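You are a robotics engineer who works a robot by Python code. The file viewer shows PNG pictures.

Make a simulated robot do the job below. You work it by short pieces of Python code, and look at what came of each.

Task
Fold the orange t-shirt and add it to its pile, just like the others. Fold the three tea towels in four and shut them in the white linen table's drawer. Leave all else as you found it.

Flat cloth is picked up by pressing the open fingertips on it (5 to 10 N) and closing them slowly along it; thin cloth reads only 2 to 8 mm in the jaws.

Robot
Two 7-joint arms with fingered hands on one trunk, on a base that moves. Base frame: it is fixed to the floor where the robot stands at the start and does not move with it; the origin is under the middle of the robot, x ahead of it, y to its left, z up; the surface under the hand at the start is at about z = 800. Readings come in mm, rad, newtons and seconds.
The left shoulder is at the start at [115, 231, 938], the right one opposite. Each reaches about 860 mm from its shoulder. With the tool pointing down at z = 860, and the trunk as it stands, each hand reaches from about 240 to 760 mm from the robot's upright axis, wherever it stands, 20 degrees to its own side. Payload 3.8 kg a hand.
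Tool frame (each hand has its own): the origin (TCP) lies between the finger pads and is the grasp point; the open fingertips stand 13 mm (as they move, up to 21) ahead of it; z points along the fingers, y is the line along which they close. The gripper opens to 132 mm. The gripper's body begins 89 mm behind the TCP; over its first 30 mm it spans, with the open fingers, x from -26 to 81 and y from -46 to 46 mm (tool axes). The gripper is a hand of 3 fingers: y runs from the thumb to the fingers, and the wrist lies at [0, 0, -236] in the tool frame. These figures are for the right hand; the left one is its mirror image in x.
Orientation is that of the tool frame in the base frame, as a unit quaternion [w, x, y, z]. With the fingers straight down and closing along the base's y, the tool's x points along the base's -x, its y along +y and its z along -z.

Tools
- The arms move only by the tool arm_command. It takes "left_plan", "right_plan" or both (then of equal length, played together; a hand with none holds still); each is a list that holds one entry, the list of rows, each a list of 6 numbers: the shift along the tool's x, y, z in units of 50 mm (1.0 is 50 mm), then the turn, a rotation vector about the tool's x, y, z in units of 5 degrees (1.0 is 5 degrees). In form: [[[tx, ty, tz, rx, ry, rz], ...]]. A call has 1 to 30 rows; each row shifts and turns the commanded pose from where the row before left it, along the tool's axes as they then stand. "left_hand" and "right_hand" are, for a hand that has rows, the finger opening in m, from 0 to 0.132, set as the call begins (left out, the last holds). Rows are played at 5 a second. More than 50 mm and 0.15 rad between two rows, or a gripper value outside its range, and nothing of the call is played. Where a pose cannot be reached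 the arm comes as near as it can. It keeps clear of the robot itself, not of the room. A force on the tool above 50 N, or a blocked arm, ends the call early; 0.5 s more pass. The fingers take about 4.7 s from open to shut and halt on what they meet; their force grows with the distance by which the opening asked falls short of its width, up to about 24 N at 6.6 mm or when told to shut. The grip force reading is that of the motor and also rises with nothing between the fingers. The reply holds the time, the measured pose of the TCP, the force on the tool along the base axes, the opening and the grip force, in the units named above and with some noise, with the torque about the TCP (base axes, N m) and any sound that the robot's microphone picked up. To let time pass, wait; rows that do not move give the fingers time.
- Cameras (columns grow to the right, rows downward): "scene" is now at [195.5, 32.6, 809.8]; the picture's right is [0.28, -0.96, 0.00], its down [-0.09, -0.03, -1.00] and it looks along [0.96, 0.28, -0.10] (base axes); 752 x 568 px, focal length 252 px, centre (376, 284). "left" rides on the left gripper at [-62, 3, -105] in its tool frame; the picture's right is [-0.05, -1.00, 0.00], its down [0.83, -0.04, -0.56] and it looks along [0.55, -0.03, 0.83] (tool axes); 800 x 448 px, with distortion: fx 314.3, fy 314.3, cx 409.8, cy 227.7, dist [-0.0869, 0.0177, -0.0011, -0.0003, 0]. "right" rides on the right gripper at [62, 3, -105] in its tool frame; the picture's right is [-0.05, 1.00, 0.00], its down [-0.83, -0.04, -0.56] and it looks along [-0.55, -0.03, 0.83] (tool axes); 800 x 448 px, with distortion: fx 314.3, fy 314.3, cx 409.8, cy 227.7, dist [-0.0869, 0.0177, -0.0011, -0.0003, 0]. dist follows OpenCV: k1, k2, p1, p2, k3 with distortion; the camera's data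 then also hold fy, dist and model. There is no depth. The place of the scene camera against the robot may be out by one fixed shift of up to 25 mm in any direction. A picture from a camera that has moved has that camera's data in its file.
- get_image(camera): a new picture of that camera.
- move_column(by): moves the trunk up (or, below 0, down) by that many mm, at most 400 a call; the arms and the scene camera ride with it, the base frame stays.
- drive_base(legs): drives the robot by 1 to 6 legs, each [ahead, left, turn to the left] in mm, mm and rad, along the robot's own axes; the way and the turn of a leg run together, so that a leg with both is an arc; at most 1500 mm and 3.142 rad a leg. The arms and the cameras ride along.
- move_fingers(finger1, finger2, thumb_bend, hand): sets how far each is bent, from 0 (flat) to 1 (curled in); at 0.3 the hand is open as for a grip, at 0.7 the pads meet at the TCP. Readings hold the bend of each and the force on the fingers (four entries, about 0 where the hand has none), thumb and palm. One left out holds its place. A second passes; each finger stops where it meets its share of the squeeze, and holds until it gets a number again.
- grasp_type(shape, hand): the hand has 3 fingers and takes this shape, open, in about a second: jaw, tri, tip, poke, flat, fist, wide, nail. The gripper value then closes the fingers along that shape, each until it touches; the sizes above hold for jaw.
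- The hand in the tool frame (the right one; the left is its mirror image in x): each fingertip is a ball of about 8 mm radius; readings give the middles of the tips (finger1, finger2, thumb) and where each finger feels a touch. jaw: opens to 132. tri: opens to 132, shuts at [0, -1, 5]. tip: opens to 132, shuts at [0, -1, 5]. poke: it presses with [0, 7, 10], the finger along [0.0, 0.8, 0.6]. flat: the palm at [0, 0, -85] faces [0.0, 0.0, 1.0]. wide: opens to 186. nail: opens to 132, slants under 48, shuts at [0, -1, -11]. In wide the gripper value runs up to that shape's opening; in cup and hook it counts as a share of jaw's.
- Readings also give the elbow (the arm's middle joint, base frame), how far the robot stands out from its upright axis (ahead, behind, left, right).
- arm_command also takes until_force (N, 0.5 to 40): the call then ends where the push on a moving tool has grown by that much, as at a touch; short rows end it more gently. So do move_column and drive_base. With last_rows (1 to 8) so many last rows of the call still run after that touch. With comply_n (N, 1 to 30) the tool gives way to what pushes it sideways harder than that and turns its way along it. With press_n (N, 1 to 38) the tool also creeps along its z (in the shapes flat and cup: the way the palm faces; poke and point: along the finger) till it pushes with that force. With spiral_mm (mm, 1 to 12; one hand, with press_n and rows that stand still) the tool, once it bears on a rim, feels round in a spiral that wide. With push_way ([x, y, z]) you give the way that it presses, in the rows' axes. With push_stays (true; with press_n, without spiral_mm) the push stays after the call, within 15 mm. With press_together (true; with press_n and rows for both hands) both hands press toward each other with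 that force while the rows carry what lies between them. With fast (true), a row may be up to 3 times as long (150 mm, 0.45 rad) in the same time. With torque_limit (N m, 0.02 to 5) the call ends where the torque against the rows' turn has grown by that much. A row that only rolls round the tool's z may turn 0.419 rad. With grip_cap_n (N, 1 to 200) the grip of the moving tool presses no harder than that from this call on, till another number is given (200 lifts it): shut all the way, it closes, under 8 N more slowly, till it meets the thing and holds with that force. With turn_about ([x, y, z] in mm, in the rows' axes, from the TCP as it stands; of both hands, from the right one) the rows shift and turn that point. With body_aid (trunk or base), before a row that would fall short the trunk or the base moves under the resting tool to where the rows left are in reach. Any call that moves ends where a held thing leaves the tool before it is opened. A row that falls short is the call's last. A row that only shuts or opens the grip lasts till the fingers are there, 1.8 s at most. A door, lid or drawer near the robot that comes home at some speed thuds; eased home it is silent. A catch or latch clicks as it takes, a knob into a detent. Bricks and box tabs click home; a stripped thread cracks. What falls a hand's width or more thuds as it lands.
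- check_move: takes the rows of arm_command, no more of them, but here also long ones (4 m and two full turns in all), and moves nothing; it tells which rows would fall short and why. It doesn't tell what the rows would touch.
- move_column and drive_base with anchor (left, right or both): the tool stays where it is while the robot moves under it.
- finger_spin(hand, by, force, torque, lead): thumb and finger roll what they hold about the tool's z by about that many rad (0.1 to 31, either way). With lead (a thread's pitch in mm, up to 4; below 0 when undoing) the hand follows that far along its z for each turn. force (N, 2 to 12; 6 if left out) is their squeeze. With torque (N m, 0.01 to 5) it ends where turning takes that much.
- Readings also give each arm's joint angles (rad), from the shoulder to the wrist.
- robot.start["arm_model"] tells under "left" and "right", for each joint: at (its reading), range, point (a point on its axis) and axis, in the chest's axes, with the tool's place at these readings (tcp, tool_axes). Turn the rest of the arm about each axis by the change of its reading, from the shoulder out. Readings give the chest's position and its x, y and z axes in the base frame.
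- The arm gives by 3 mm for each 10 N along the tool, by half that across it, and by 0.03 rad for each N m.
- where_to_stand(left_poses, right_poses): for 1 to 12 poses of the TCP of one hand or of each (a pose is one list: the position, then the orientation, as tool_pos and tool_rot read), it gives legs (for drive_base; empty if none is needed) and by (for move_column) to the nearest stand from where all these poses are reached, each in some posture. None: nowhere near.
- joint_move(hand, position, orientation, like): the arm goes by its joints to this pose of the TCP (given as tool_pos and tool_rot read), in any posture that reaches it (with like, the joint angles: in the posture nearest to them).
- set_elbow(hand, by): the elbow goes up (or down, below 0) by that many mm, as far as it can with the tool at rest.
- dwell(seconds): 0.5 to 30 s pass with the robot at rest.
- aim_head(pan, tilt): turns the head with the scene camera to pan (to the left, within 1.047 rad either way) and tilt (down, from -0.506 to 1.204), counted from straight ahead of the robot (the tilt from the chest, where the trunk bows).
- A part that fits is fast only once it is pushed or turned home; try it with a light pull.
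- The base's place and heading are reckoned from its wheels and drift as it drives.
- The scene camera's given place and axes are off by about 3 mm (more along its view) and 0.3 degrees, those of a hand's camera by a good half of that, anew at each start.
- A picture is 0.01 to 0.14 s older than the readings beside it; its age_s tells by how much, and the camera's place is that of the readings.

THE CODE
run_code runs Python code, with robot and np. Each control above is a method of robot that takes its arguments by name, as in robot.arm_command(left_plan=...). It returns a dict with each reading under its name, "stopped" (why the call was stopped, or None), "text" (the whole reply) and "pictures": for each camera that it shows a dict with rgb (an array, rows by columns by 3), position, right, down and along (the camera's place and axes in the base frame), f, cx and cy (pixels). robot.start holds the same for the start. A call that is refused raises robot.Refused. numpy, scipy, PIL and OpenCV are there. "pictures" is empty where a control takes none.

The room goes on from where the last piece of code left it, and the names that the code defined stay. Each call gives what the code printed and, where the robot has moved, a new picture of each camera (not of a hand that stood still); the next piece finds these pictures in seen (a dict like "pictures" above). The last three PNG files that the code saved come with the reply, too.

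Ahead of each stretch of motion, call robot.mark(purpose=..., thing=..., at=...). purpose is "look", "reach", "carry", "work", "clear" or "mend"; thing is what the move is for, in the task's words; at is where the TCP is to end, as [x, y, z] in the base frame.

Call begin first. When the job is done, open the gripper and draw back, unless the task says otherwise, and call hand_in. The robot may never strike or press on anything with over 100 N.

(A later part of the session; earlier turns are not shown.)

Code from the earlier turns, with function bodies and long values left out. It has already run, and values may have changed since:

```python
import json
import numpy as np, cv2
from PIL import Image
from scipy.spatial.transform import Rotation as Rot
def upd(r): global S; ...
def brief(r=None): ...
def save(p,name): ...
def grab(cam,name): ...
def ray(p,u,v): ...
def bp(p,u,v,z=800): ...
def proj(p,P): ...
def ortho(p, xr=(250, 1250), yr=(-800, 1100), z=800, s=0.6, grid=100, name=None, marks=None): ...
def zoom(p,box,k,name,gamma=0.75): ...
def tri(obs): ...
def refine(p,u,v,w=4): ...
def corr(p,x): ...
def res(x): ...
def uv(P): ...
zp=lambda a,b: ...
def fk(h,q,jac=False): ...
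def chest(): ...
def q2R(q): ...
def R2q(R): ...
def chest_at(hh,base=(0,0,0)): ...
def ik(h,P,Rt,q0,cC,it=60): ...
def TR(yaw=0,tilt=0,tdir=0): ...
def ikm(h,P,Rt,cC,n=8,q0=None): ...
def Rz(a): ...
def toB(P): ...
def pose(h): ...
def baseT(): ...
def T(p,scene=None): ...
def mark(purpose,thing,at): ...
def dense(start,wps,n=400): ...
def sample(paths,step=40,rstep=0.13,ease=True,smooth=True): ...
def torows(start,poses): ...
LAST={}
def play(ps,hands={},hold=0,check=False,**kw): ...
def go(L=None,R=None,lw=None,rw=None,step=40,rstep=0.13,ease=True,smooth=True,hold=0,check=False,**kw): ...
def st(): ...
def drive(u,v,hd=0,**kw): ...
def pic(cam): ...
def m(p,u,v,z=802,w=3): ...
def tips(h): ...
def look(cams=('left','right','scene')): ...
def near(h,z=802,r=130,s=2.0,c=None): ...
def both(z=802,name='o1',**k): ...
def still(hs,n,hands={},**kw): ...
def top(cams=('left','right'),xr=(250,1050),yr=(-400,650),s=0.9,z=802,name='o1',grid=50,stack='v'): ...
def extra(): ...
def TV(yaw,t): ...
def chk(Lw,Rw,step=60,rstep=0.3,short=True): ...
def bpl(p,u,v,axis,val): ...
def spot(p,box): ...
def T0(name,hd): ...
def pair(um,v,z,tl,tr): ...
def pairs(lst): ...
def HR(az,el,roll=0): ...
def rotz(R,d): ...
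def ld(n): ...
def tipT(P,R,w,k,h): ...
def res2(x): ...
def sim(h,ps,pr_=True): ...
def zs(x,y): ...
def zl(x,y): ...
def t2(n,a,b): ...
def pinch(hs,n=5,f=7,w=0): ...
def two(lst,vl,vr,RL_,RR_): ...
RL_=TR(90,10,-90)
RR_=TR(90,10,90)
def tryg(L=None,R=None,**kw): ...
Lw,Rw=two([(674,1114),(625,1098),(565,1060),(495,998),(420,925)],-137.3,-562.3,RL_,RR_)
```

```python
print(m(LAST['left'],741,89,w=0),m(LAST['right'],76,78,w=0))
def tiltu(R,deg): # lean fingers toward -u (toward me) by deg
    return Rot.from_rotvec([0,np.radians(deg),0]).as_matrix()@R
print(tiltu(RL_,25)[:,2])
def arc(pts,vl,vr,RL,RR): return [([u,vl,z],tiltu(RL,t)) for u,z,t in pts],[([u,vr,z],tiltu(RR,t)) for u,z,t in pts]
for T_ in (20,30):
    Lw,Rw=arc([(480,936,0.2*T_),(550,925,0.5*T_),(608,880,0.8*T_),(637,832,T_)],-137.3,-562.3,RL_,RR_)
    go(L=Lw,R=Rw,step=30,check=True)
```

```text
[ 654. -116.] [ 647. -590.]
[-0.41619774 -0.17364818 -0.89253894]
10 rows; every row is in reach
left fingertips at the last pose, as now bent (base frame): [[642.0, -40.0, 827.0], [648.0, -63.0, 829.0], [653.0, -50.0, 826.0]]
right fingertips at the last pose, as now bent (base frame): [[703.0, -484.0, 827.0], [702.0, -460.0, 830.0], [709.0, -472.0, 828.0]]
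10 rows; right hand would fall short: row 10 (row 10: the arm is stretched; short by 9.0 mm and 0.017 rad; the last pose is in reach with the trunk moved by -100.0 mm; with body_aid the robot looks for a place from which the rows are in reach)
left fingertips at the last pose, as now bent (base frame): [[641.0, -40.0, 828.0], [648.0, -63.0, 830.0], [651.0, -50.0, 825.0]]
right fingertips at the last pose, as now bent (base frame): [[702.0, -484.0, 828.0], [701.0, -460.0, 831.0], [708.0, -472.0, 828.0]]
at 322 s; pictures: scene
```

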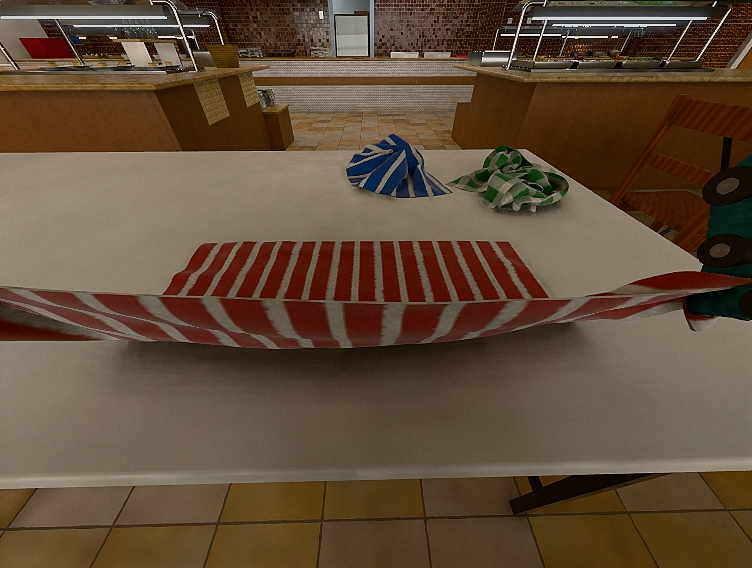

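```python
T_=22
Lw,Rw=arc([(480,936,0.2*T_),(550,925,0.5*T_),(606,880,0.8*T_),(634,830,T_)],-139,-564,RL_,RR_)
mark('work','red tea towel',[634,-139,830])
r=tryg(L=Lw,R=Rw,step=30,hold=1); st(); extra()
look()
top(('scene',),xr=(350,850),yr=(-750,50),s=1.5,name='o1')
```

```text
10 rows; every row is in reach
left fingertips at the last pose, as now bent (base frame): [[639.0, -42.0, 825.0], [645.0, -65.0, 827.0], [650.0, -52.0, 824.0]]
right fingertips at the last pose, as now bent (base frame): [[700.0, -486.0, 825.0], [699.0, -462.0, 828.0], [706.0, -474.0, 827.0]]
t 324.9 base [ 1.17677e+02 -3.62537e+02 -2.00000e-02] h 260.0 stopped None sound None
  left [ 633.4 -139.   830.1] yaw 90 z [-0.37 -0.18 -0.91] F [-0.4 -0.6  0.6] w 0.0 gf 24.0 q [ 1.29  0.7  -1.14  0.85 -1.44  1.66  0.42] elb z 1106.1
  right [ 633.9 -564.9  830.4] yaw 90 z [-0.37  0.17 -0.92] F [-0.4 -0.4 -0.7] w 0.0 gf 24.0 q [ 1.58  0.61 -1.88  0.76 -0.82  1.43  0.3 ] elb z 1164.8
   >> stops so far: 1
at 325 s; pictures: scene, right, left, o1.png
```

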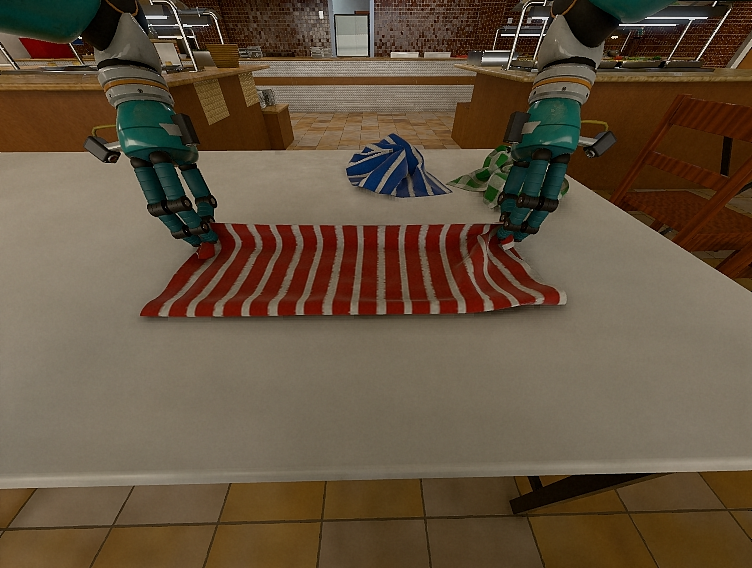

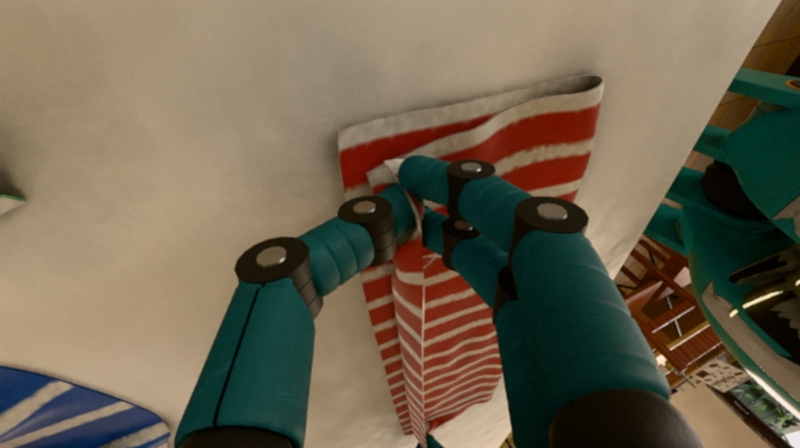

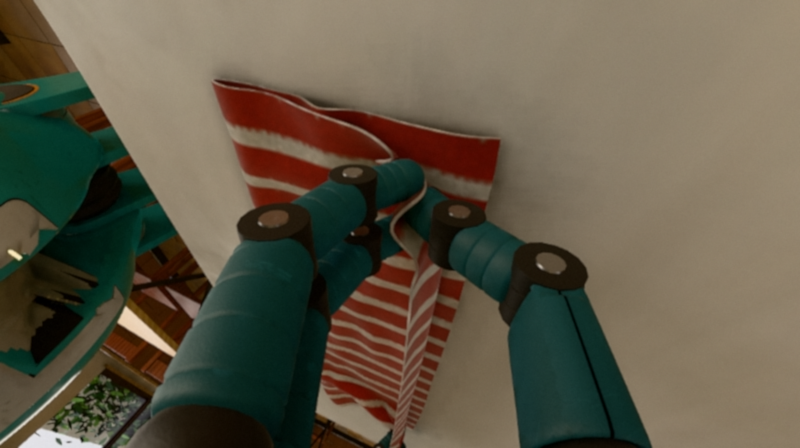

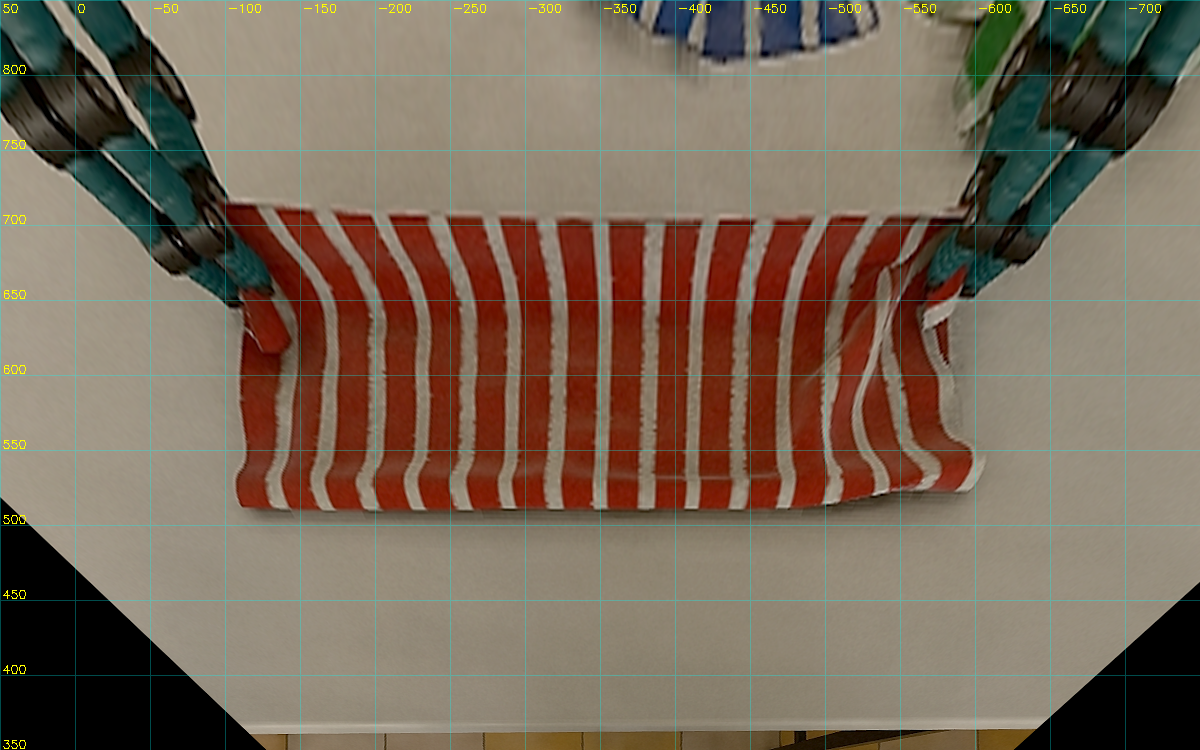

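```python
mark('clear','red tea towel',[640,-100,930])
still(['left','right'],5,{'left':40,'right':40})
Lw=[([644,-128,850],tiltu(RL_,20)),([640,-100,930],tiltu(RL_,5))]
Rw=[([644,-575,850],tiltu(RR_,18)),([640,-603,930],tiltu(RR_,5))]
r=tryg(L=Lw,R=Rw,step=[15,35]); st(); extra()
look()
top(('scene',),xr=(350,850),yr=(-750,50),s=1.5,name='o1')
```

```text
6 rows; every row is in reach
left fingertips at the last pose, as now bent (base frame): [[618.0, -5.0, 925.0], [622.0, -29.0, 930.0], [677.0, -9.0, 923.0]]
right fingertips at the last pose, as now bent (base frame): [[689.0, -526.0, 925.0], [686.0, -503.0, 929.0], [745.0, -507.0, 923.0]]
t 328.5 base [ 1.17776e+02 -3.62550e+02 -2.00000e-02] h 260.0 stopped None sound None
  left [640.4 -99.8 929.8] yaw 90 z [-0.09 -0.17 -0.98] F [-0.2 -0.1  0.3] w 40.9 gf 0.0 q [ 1.3   1.06 -1.04  1.38 -1.46  1.56  0.6 ] elb z 1162.1
  right [ 640.6 -603.6  930. ] yaw 90 z [-0.09  0.17 -0.98] F [-0.1  0.  -0.2] w 42.0 gf 0.1 q [ 1.84  1.   -1.94  1.34 -0.93  1.14  0.46] elb z 1273.0
   >> stops so far: 1
at 329 s; pictures: scene, right, left, o1.png
```

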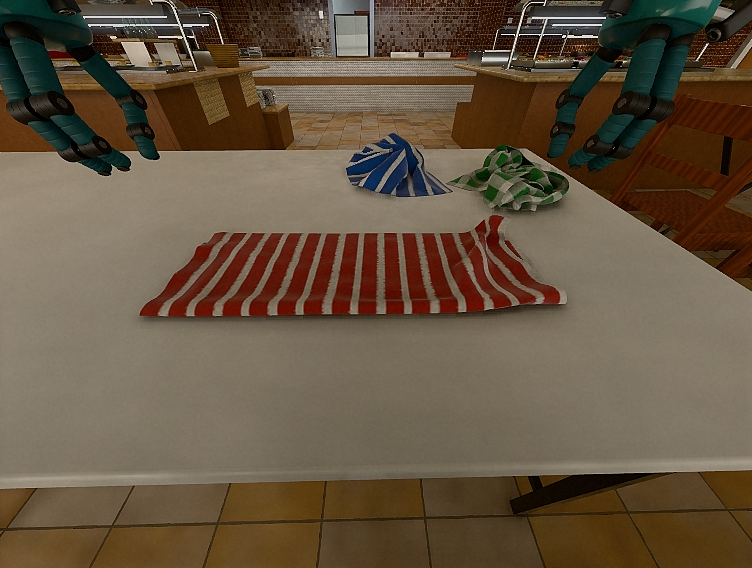

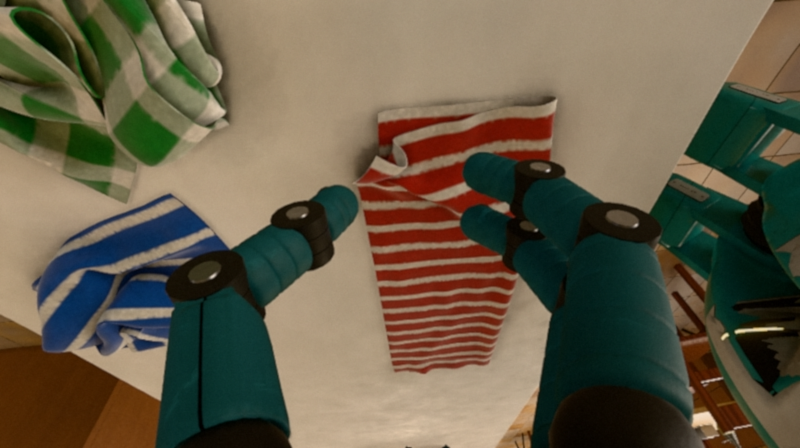

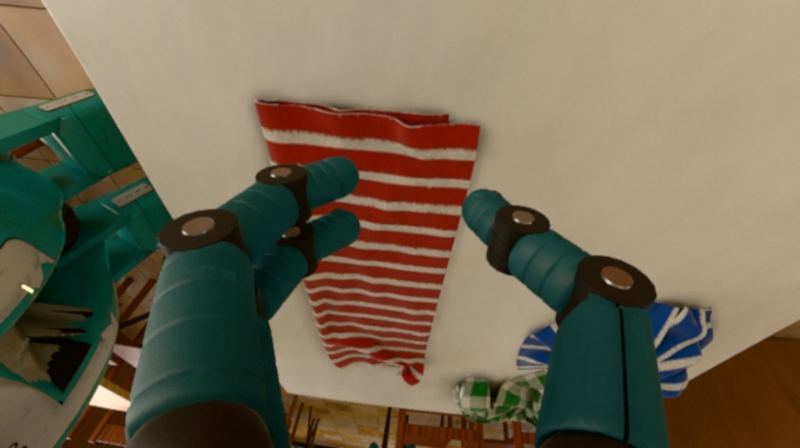

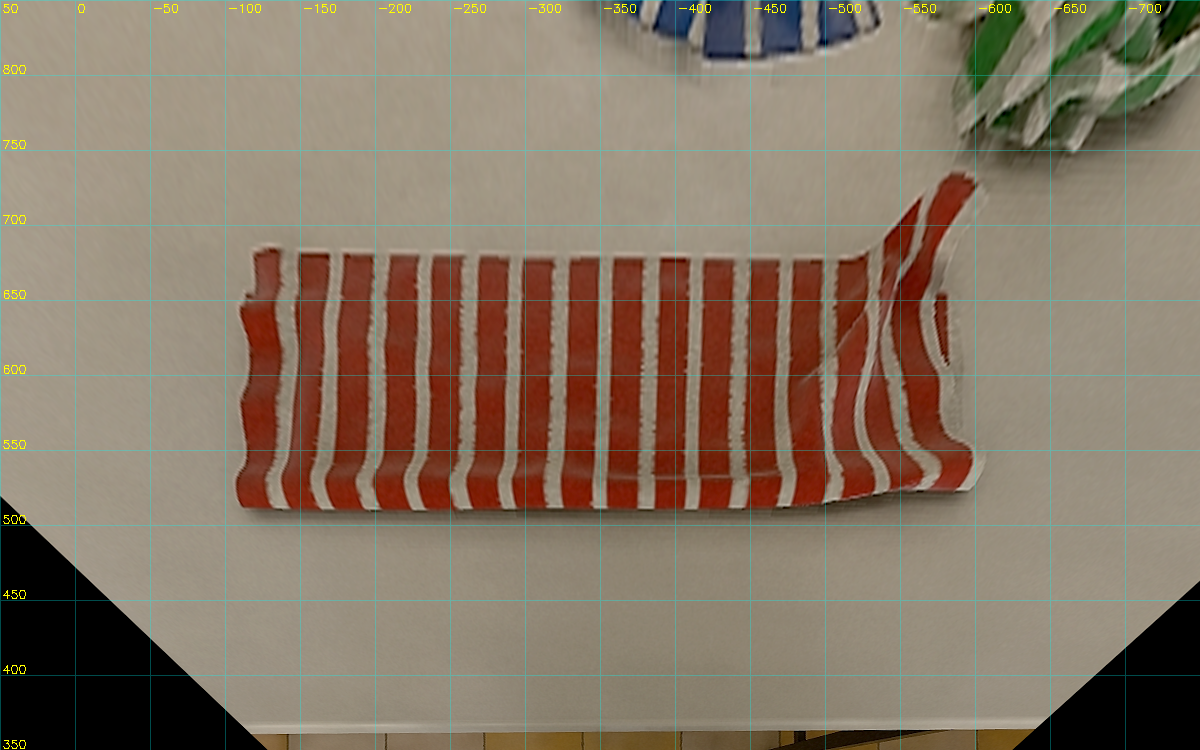

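```python
a=zoom(LAST['right'],(330,70,590,270),5,'z1')
b=zoom(LAST['scene'],(420,195,590,325),7,'z2')
c=zoom(LAST['left'],(300,320,460,400),7,'z3')
```

```text
at 329 s; pictures: z1.png, z2.png, z3.png
```

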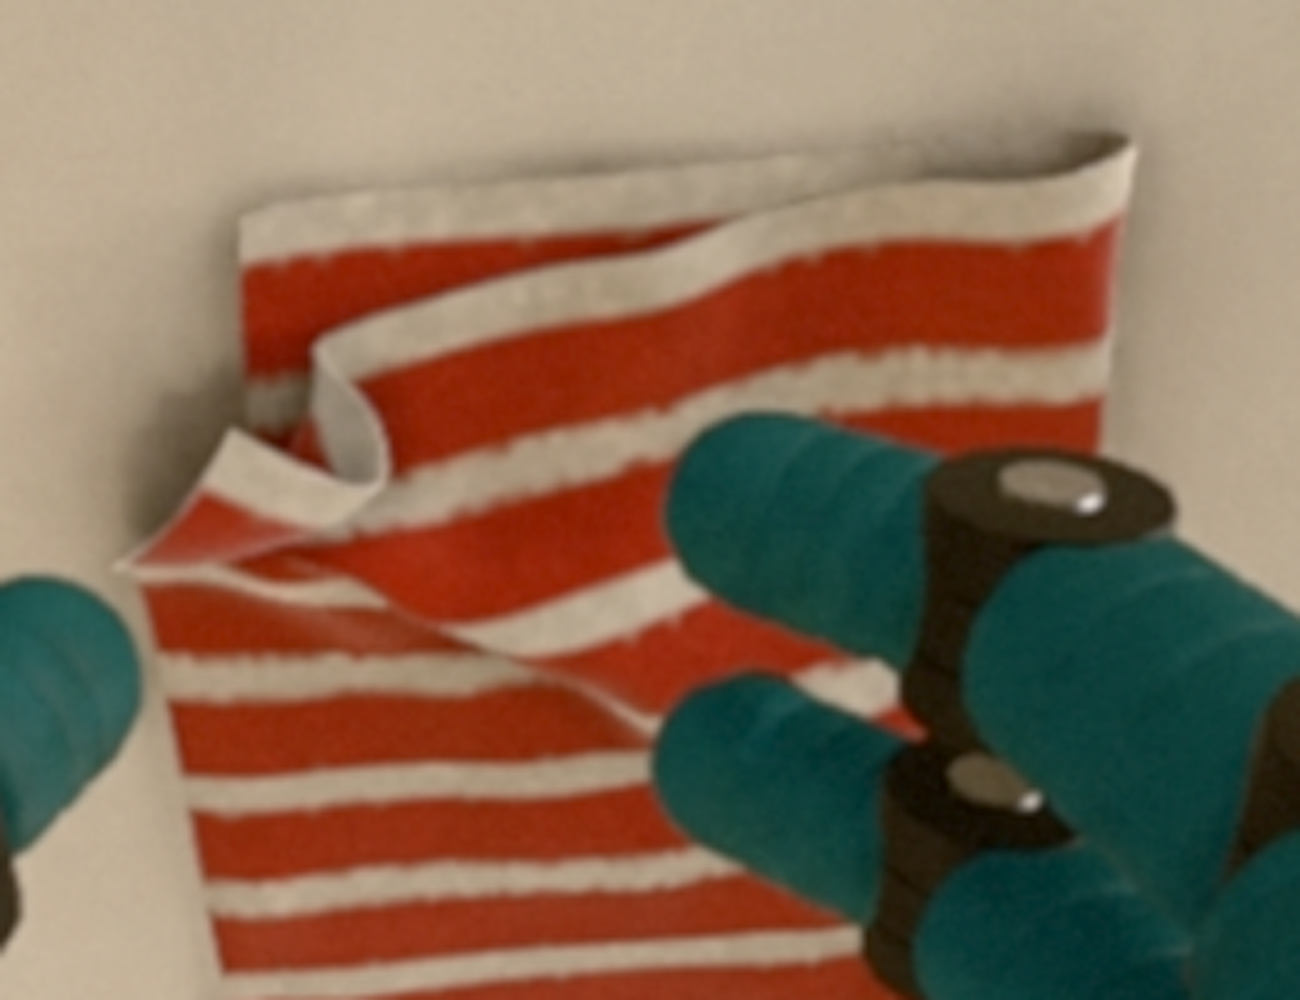

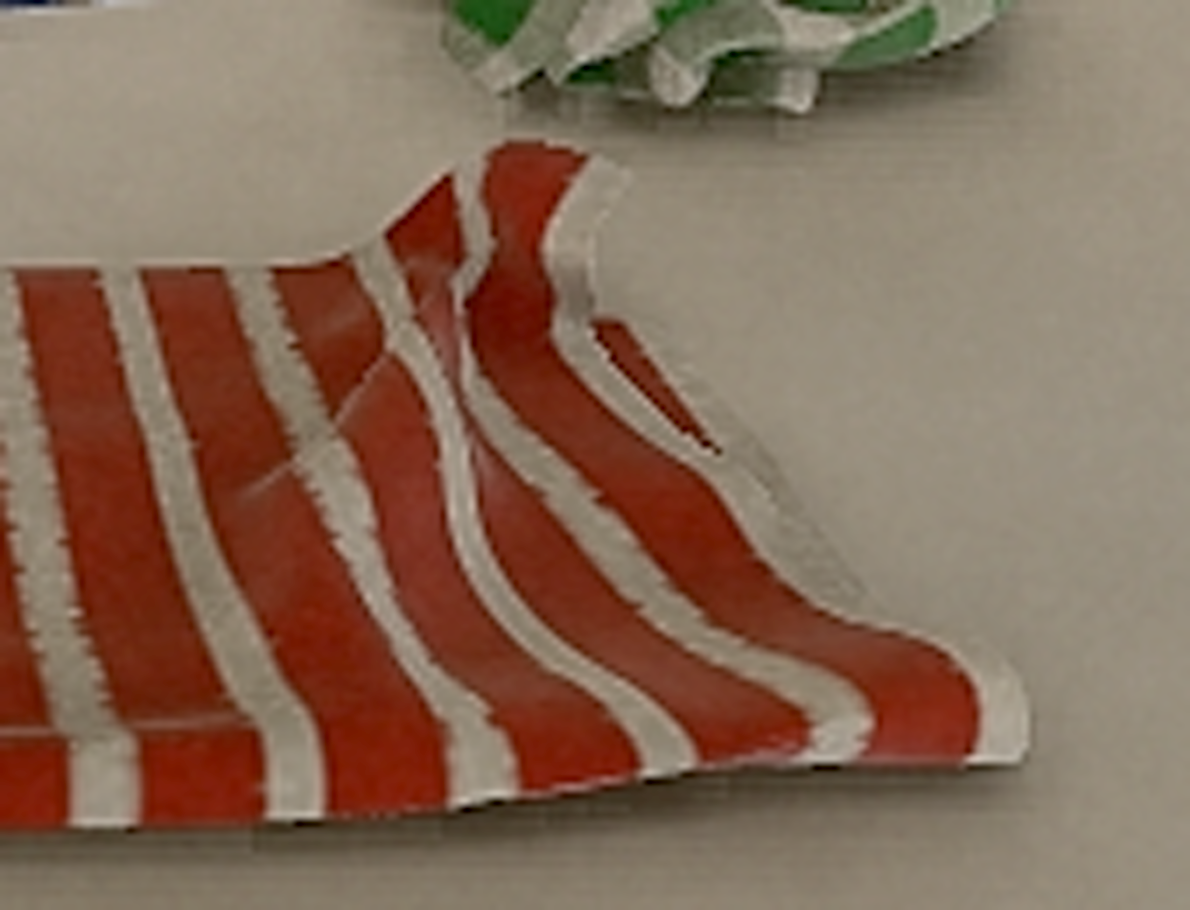

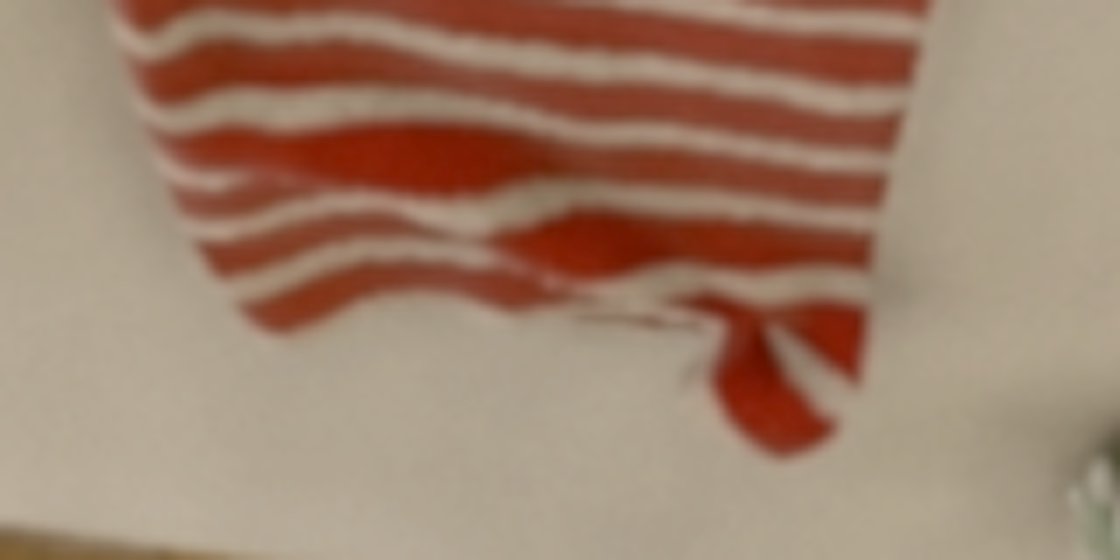

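```python
import os
print(os.getcwd(), sorted(os.listdir('.'))[:400])
Image.fromarray(robot.start['pictures']['scene']['rgb']).resize((1504,1136),Image.BICUBIC).save('s1.png')
```

```text
/workdir/runs/start0 ['.link', '.mark', '.new', '.shown', 'h1.png', 'now.json', 'o1.png', 'o2.png', 'pics', 'printed.txt', 's1.png', 'sl.png', 'sr.png', 'z1.png', 'z2.png', 'z3.png']
at 329 s; pictures: s1.png
```

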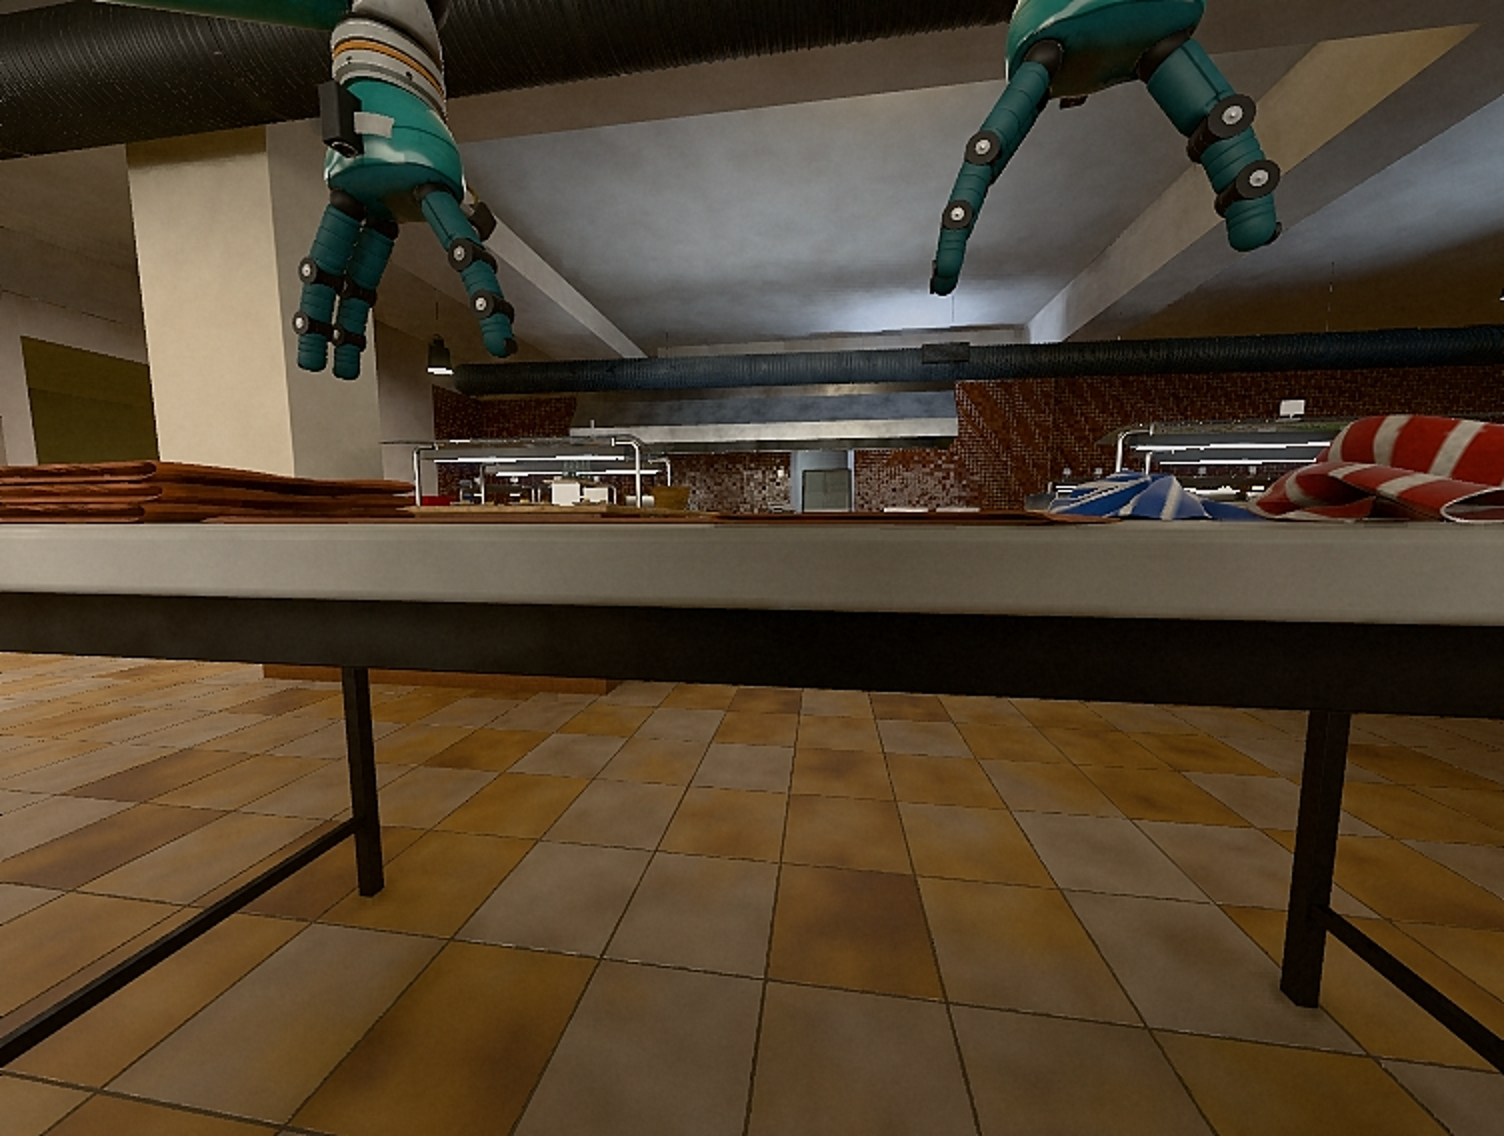

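```python
names=sorted(set(f[:-5] for f in os.listdir('pics') if f.endswith('.json')))
print(len(names))
info=[]
for n in names:
    j=json.load(open('pics/'+n+'.json'))
    a=np.array(j['along']); az=np.degrees(np.arctan2(a[1],a[0])-0.135); el=np.degrees(np.arcsin(a[2]))
    info.append((n,az,el,np.array(j['position'])))
    if el>-48 and (('scene' not in n) or abs(az)>25): print(n,round(az),round(el),np.round(j['position']))
```

```text
413
006_scene 38 -29 [ 187.   81. 1054.]
008_scene -54 -29 [ 187.  -81. 1054.]
009_scene -54 -29 [ 187.  -81. 1054.]
159_right 142 -45 [ 530.  189. 1330.]
159_scene 28 -6 [316.  69. 992.]
161_right 142 -45 [ 530.  189. 1330.]
162_scene 28 -6 [316.  69. 992.]
166_right 142 -45 [ 549.  939. 1330.]
168_right 142 -45 [ 549.  939. 1330.]
170_right 142 -45 [ 549.  939. 1330.]
174_right 132 -35 [ 586. 1018. 1235.]
177_right 132 -34 [ 602.  874. 1217.]
179_right 132 -34 [ 602.  874. 1217.]
184_right 131 -33 [ 614.  725. 1062.]
186_right 131 -33 [ 614.  725. 1062.]
189_left 144 -47 [787. 672. 984.]
190_right 131 -33 [621. 632. 960.]
192_left 144 -47 [787. 672. 984.]
192_right 131 -33 [621. 632. 960.]
197_left 146 -48 [791. 629. 994.]
198_right 131 -33 [625. 586. 968.]
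200_left 146 -48 [791. 629. 994.]
200_right 131 -33 [625. 586. 968.]
226_left -57 -13 [ 595. -125. 1380.]
226_right 63 9 [ 580. -595.  948.]
227_left -57 -13 [ 595. -125. 1380.]
228_right 63 9 [ 580. -595.  948.]
232_left -1 -12 [ 531. -238. 1386.]
233_right 54 16 [ 601. -459.  918.]
235_left -1 -12 [ 531. -238. 1386.]
235_right 54 16 [ 601. -459.  918.]
237_right 54 16 [ 601. -459.  918.]
240_right 54 16 [ 601. -459.  918.]
242_right 54 16 [ 601. -459.  918.]
246_right 43 16 [ 638. -342.  896.]
247_left -1 -12 [ 531. -238. 1386.]
247_right 43 16 [ 638. -342.  896.]
249_left -1 -12 [ 531. -238. 1386.]
249_right 43 16 [ 638. -342.  896.]
251_left -1 -12 [ 531. -238. 1386.]
251_right 43 16 [ 638. -342.  896.]
253_left -1 -12 [ 531. -238. 1386.]
253_right 43 16 [ 638. -342.  896.]
256_left -58 3 [ 494.   40. 1029.]
257_right 73 -16 [ 648. -425. 1375.]
259_left -58 3 [ 495.   41. 1029.]
259_right 73 -16 [ 648. -425. 1375.]
260_left -58 3 [ 495.   41. 1029.]
261_right 73 -16 [ 648. -425. 1375.]
267_left -58 3 [ 495.   41. 1029.]
267_right 73 -16 [ 648. -425. 1375.]
272_left -58 4 [ 495.   41. 1028.]
272_right 73 -16 [ 648. -425. 1374.]
276_left -40 -2 [ 478.   -8. 1022.]
277_right -12 -25 [ 619. -228. 1414.]
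279_left -40 -2 [ 478.   -8. 1022.]
279_right -12 -25 [ 619. -228. 1414.]
280_left -40 -2 [ 478.   -8. 1022.]
281_right -12 -25 [ 619. -228. 1414.]
285_left -36 -4 [ 499. -126.  962.]
286_right -9 -25 [ 586. -214. 1436.]
288_left -36 -4 [ 499. -126.  962.]
288_right -9 -25 [ 586. -214. 1436.]
290_left -36 -4 [ 499. -126.  962.]
293_left -34 0 [ 599. -209.  889.]
293_right -9 -25 [ 586. -214. 1436.]
295_left -34 0 [ 599. -209.  888.]
298_left -34 0 [ 600. -216.  884.]
299_left -34 0 [ 600. -216.  884.]
299_right -9 -25 [ 586. -214. 1436.]
301_left -34 0 [ 603. -214.  886.]
301_right -9 -25 [ 586. -214. 1436.]
304_left -88 -38 [ 591.   86. 1208.]
304_right 88 -39 [ 682. -579. 1212.]
308_left -88 -41 [463.  68. 934.]
309_right 88 -41 [ 551. -596.  949.]
311_left -88 -41 [463.  68. 934.]
311_right 88 -41 [ 551. -596.  949.]
315_right 88 -41 [ 551. -596.  950.]
317_right 88 -41 [ 551. -596.  950.]
321_right 88 -41 [ 551. -596.  950.]
323_right 88 -41 [ 564. -582.  952.]
326_right 88 -41 [ 564. -582.  952.]
328_right 88 -41 [ 564. -582.  952.]
332_right 88 -41 [ 563. -582.  952.]
336_left -88 -46 [6.930e+02 1.000e+00 1.249e+03]
336_right 88 -44 [ 764. -521. 1249.]
340_left -88 -46 [485. -24. 987.]
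341_right 88 -47 [ 555. -548.  987.]
343_left -88 -46 [485. -24. 987.]
343_right 88 -47 [ 555. -548.  987.]
352_left -87 -46 [442.  -6. 921.]
354_left -87 -46 [442.  -6. 921.]
357_left -87 -46 [443.  -8. 916.]
361_left -87 -46 [ 690.   33. 1242.]
361_right 87 -47 [ 765. -538. 1242.]
365_left -88 -46 [ 514.   11. 1007.]
366_right 88 -46 [ 593. -567. 1007.]
368_left -88 -46 [ 514.   11. 1007.]
368_right 88 -46 [ 593. -567. 1007.]
370_left -88 -46 [ 514.   11. 1007.]
371_right 88 -46 [ 593. -567. 1007.]
374_left -88 -46 [430.  -1. 992.]
375_right 88 -46 [ 499. -579.  989.]
377_left -88 -46 [430.   0. 991.]
377_right 88 -46 [ 499. -578.  989.]
379_left -88 -46 [387.  -6. 991.]
380_right 88 -46 [ 455. -585.  989.]
382_left -88 -46 [387.  -6. 991.]
382_right 88 -46 [ 455. -585.  989.]
385_left -87 -46 [ 688.   34. 1220.]
386_right 87 -46 [ 764. -543. 1220.]
388_left -87 -46 [ 688.   34. 1220.]
388_right 87 -46 [ 764. -543. 1220.]
391_left -88 -46 [ 421.   -2. 1018.]
392_right 88 -46 [ 500. -580. 1016.]
394_left -88 -46 [ 421.   -2. 1018.]
394_right 88 -46 [ 500. -580. 1016.]
397_left -88 -46 [ 421.   -2. 1018.]
397_right 88 -46 [ 500. -580. 1016.]
400_left -109 -43 [667.  30. 917.]
401_right 109 -43 [ 745. -548.  917.]
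403_left -109 -43 [667.  30. 917.]
403_right 109 -43 [ 745. -548.  917.]
407_left -93 -46 [ 643.   66. 1022.]
408_right 93 -46 [ 731. -589. 1022.]
410_left -93 -46 [ 643.   66. 1022.]
410_right 93 -46 [ 731. -589. 1022.]
at 329 s; pictures: none, as the robot has not moved
```

```python
def pano(p,az0,az1,el0,el1,k=8):
    az=np.radians(np.linspace(az0,az1,int(abs(az1-az0)*k)))+0.135; el=np.radians(np.linspace(el1,el0,int((el1-el0)*k)))
    A,E=np.meshgrid(az,el); d=np.stack([np.cos(E)*np.cos(A),np.cos(E)*np.sin(A),np.sin(E)],-1)
    x=d@np.array(p['right']); y=d@np.array(p['down']); z=d@np.array(p['along'])
    ok=z>0.2; xn=x/np.maximum(z,1e-3); yn=y/np.maximum(z,1e-3)
    if p.get('dist') is not None:
        k1,k2,p1,p2,k3=p['dist']; r2=xn*xn+yn*yn; ok&=r2<3.2; f=1+k1*r2+k2*r2*r2
        xn,yn=xn*f+2*p1*xn*yn+p2*(r2+2*xn*xn),yn*f+p1*(r2+2*yn*yn)+2*p2*xn*yn
    U=np.where(ok,p['f']*xn+p['cx'],-10).astype('f4'); V=np.where(ok,p['f']*yn+p['cy'],-10).astype('f4')
    im=cv2.remap(p['rgb'],U,V,cv2.INTER_CUBIC); im=(255*(im/255.)**0.7).astype('u1')
    for a in range(int(min(az0,az1))//10*10,int(max(az0,az1))+1,10):
        xx=int((a-az0)/(az1-az0)*im.shape[1]); cv2.putText(im,str(a),(xx,12),0,0.4,(255,255,0),1)
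    return im
Image.fromarray(np.vstack([pano(ld('006_scene'),120,-20,-45,12,10),pano(ld('008_scene'),10,-130,-45,12,10)])).save('z1.png')
Image.fromarray(np.vstack([pano(ld(n),210,70,-40,10,10) for n in('174_right','401_right')])).save('z2.png')
Image.fromarray(np.vstack([pano(ld(n),-60,-200,-40,10,10) for n in('400_left','304_left')])).save('z3.png')
```

```text
at 329 s; pictures: z1.png, z2.png, z3.png
```

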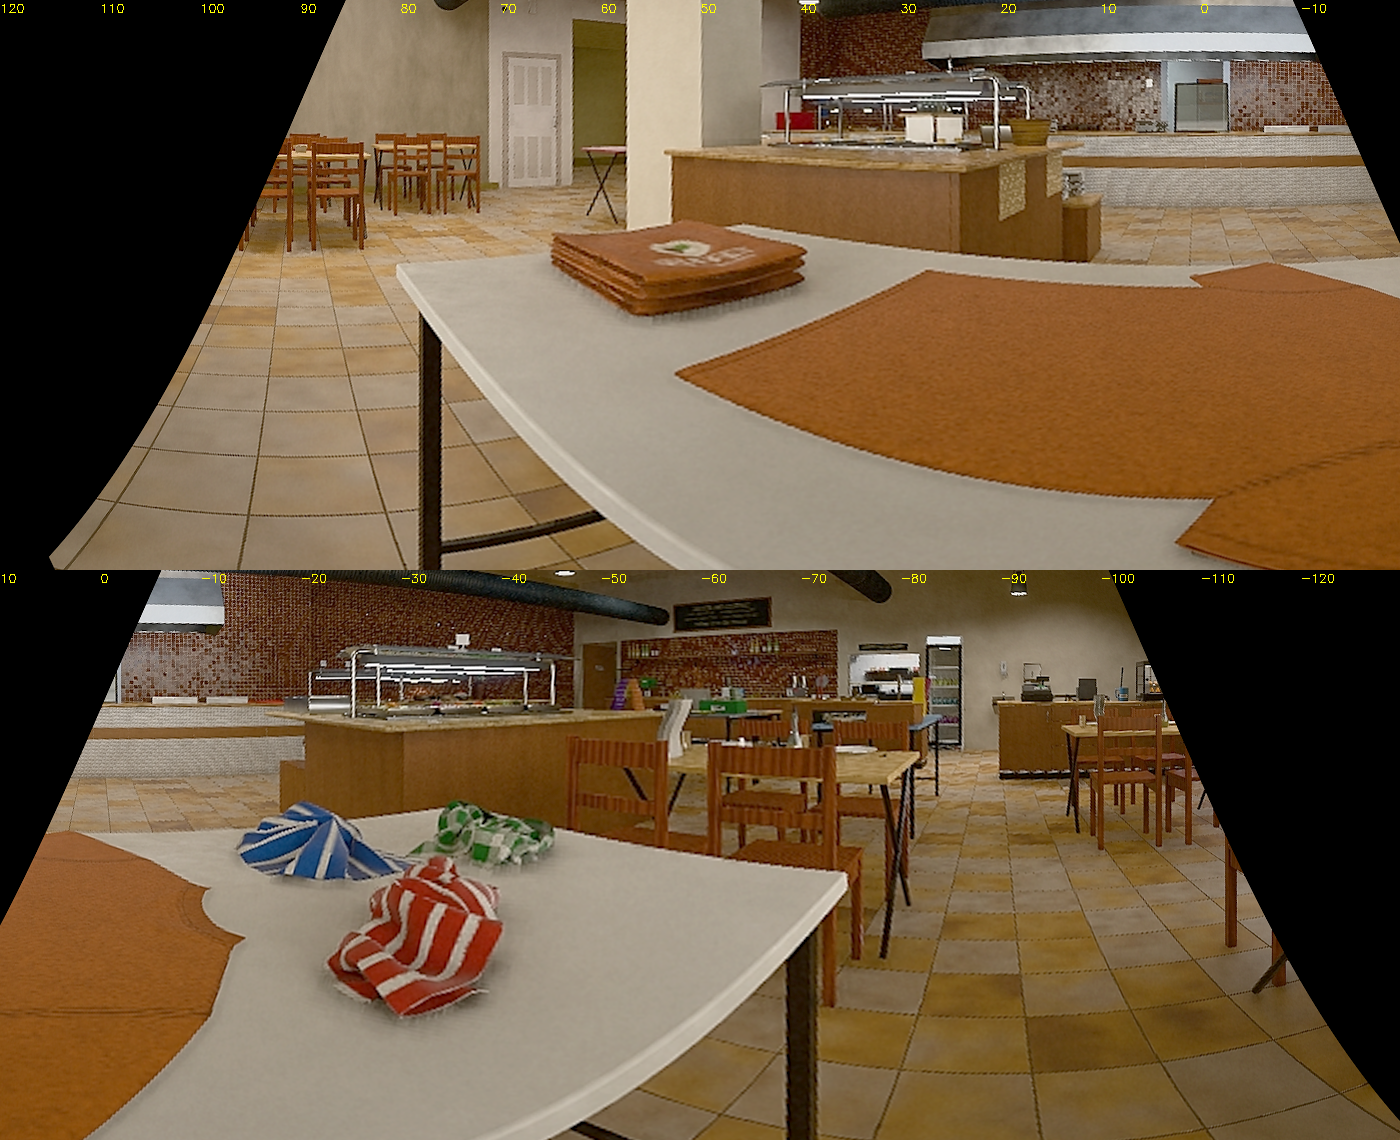

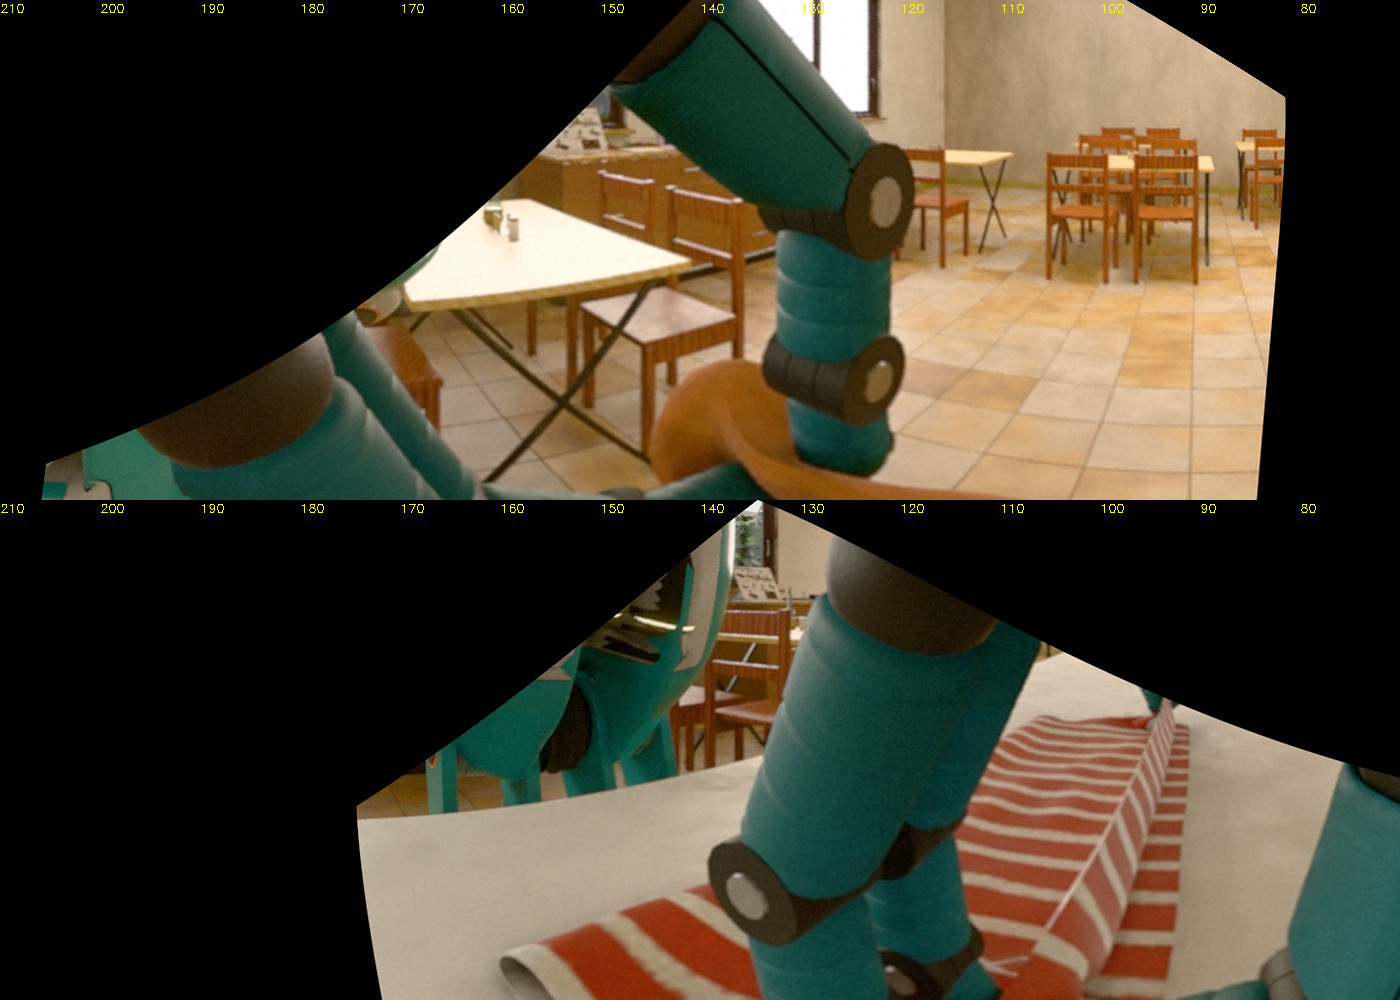

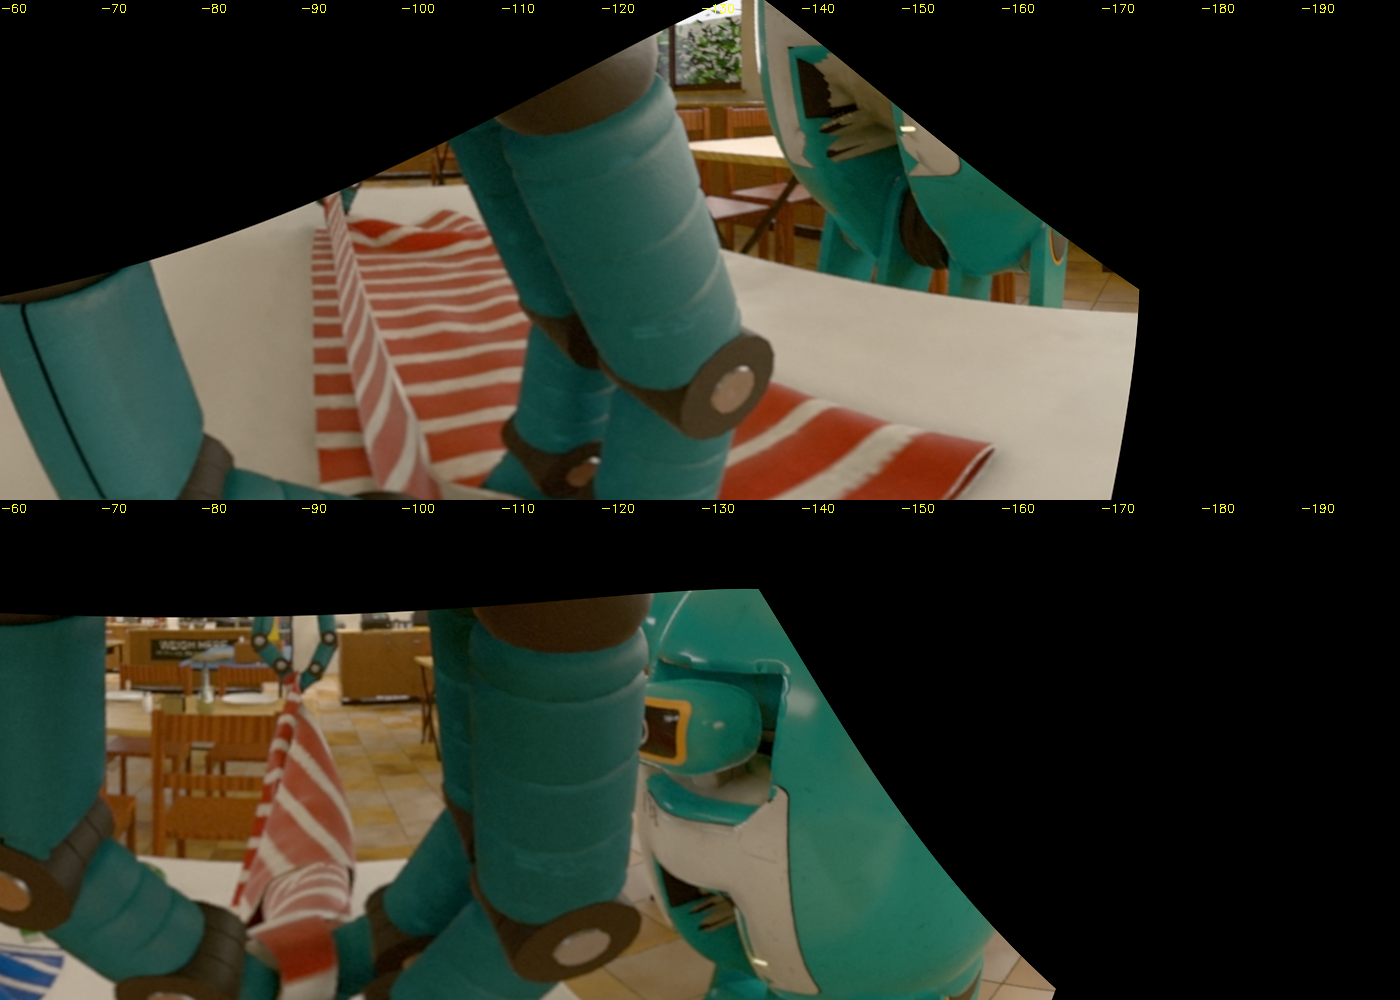

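```python
Image.fromarray(np.vstack([pano(ld('008_scene'),-42,-92,-13,3,30),pano(ld('226_left'),-42,-92,-18,3,30)])).save('z1.png')
Image.fromarray(np.vstack([pano(ld(n),-30,-110,-14,5,18) for n in('256_left','272_left','276_left')])).save('z2.png')
Image.fromarray(np.vstack([pano(ld(n),110,20,-16,5,16) for n in('257_right','226_right','246_right')])).save('z3.png')
```

```text
at 329 s; pictures: z1.png, z2.png, z3.png
```

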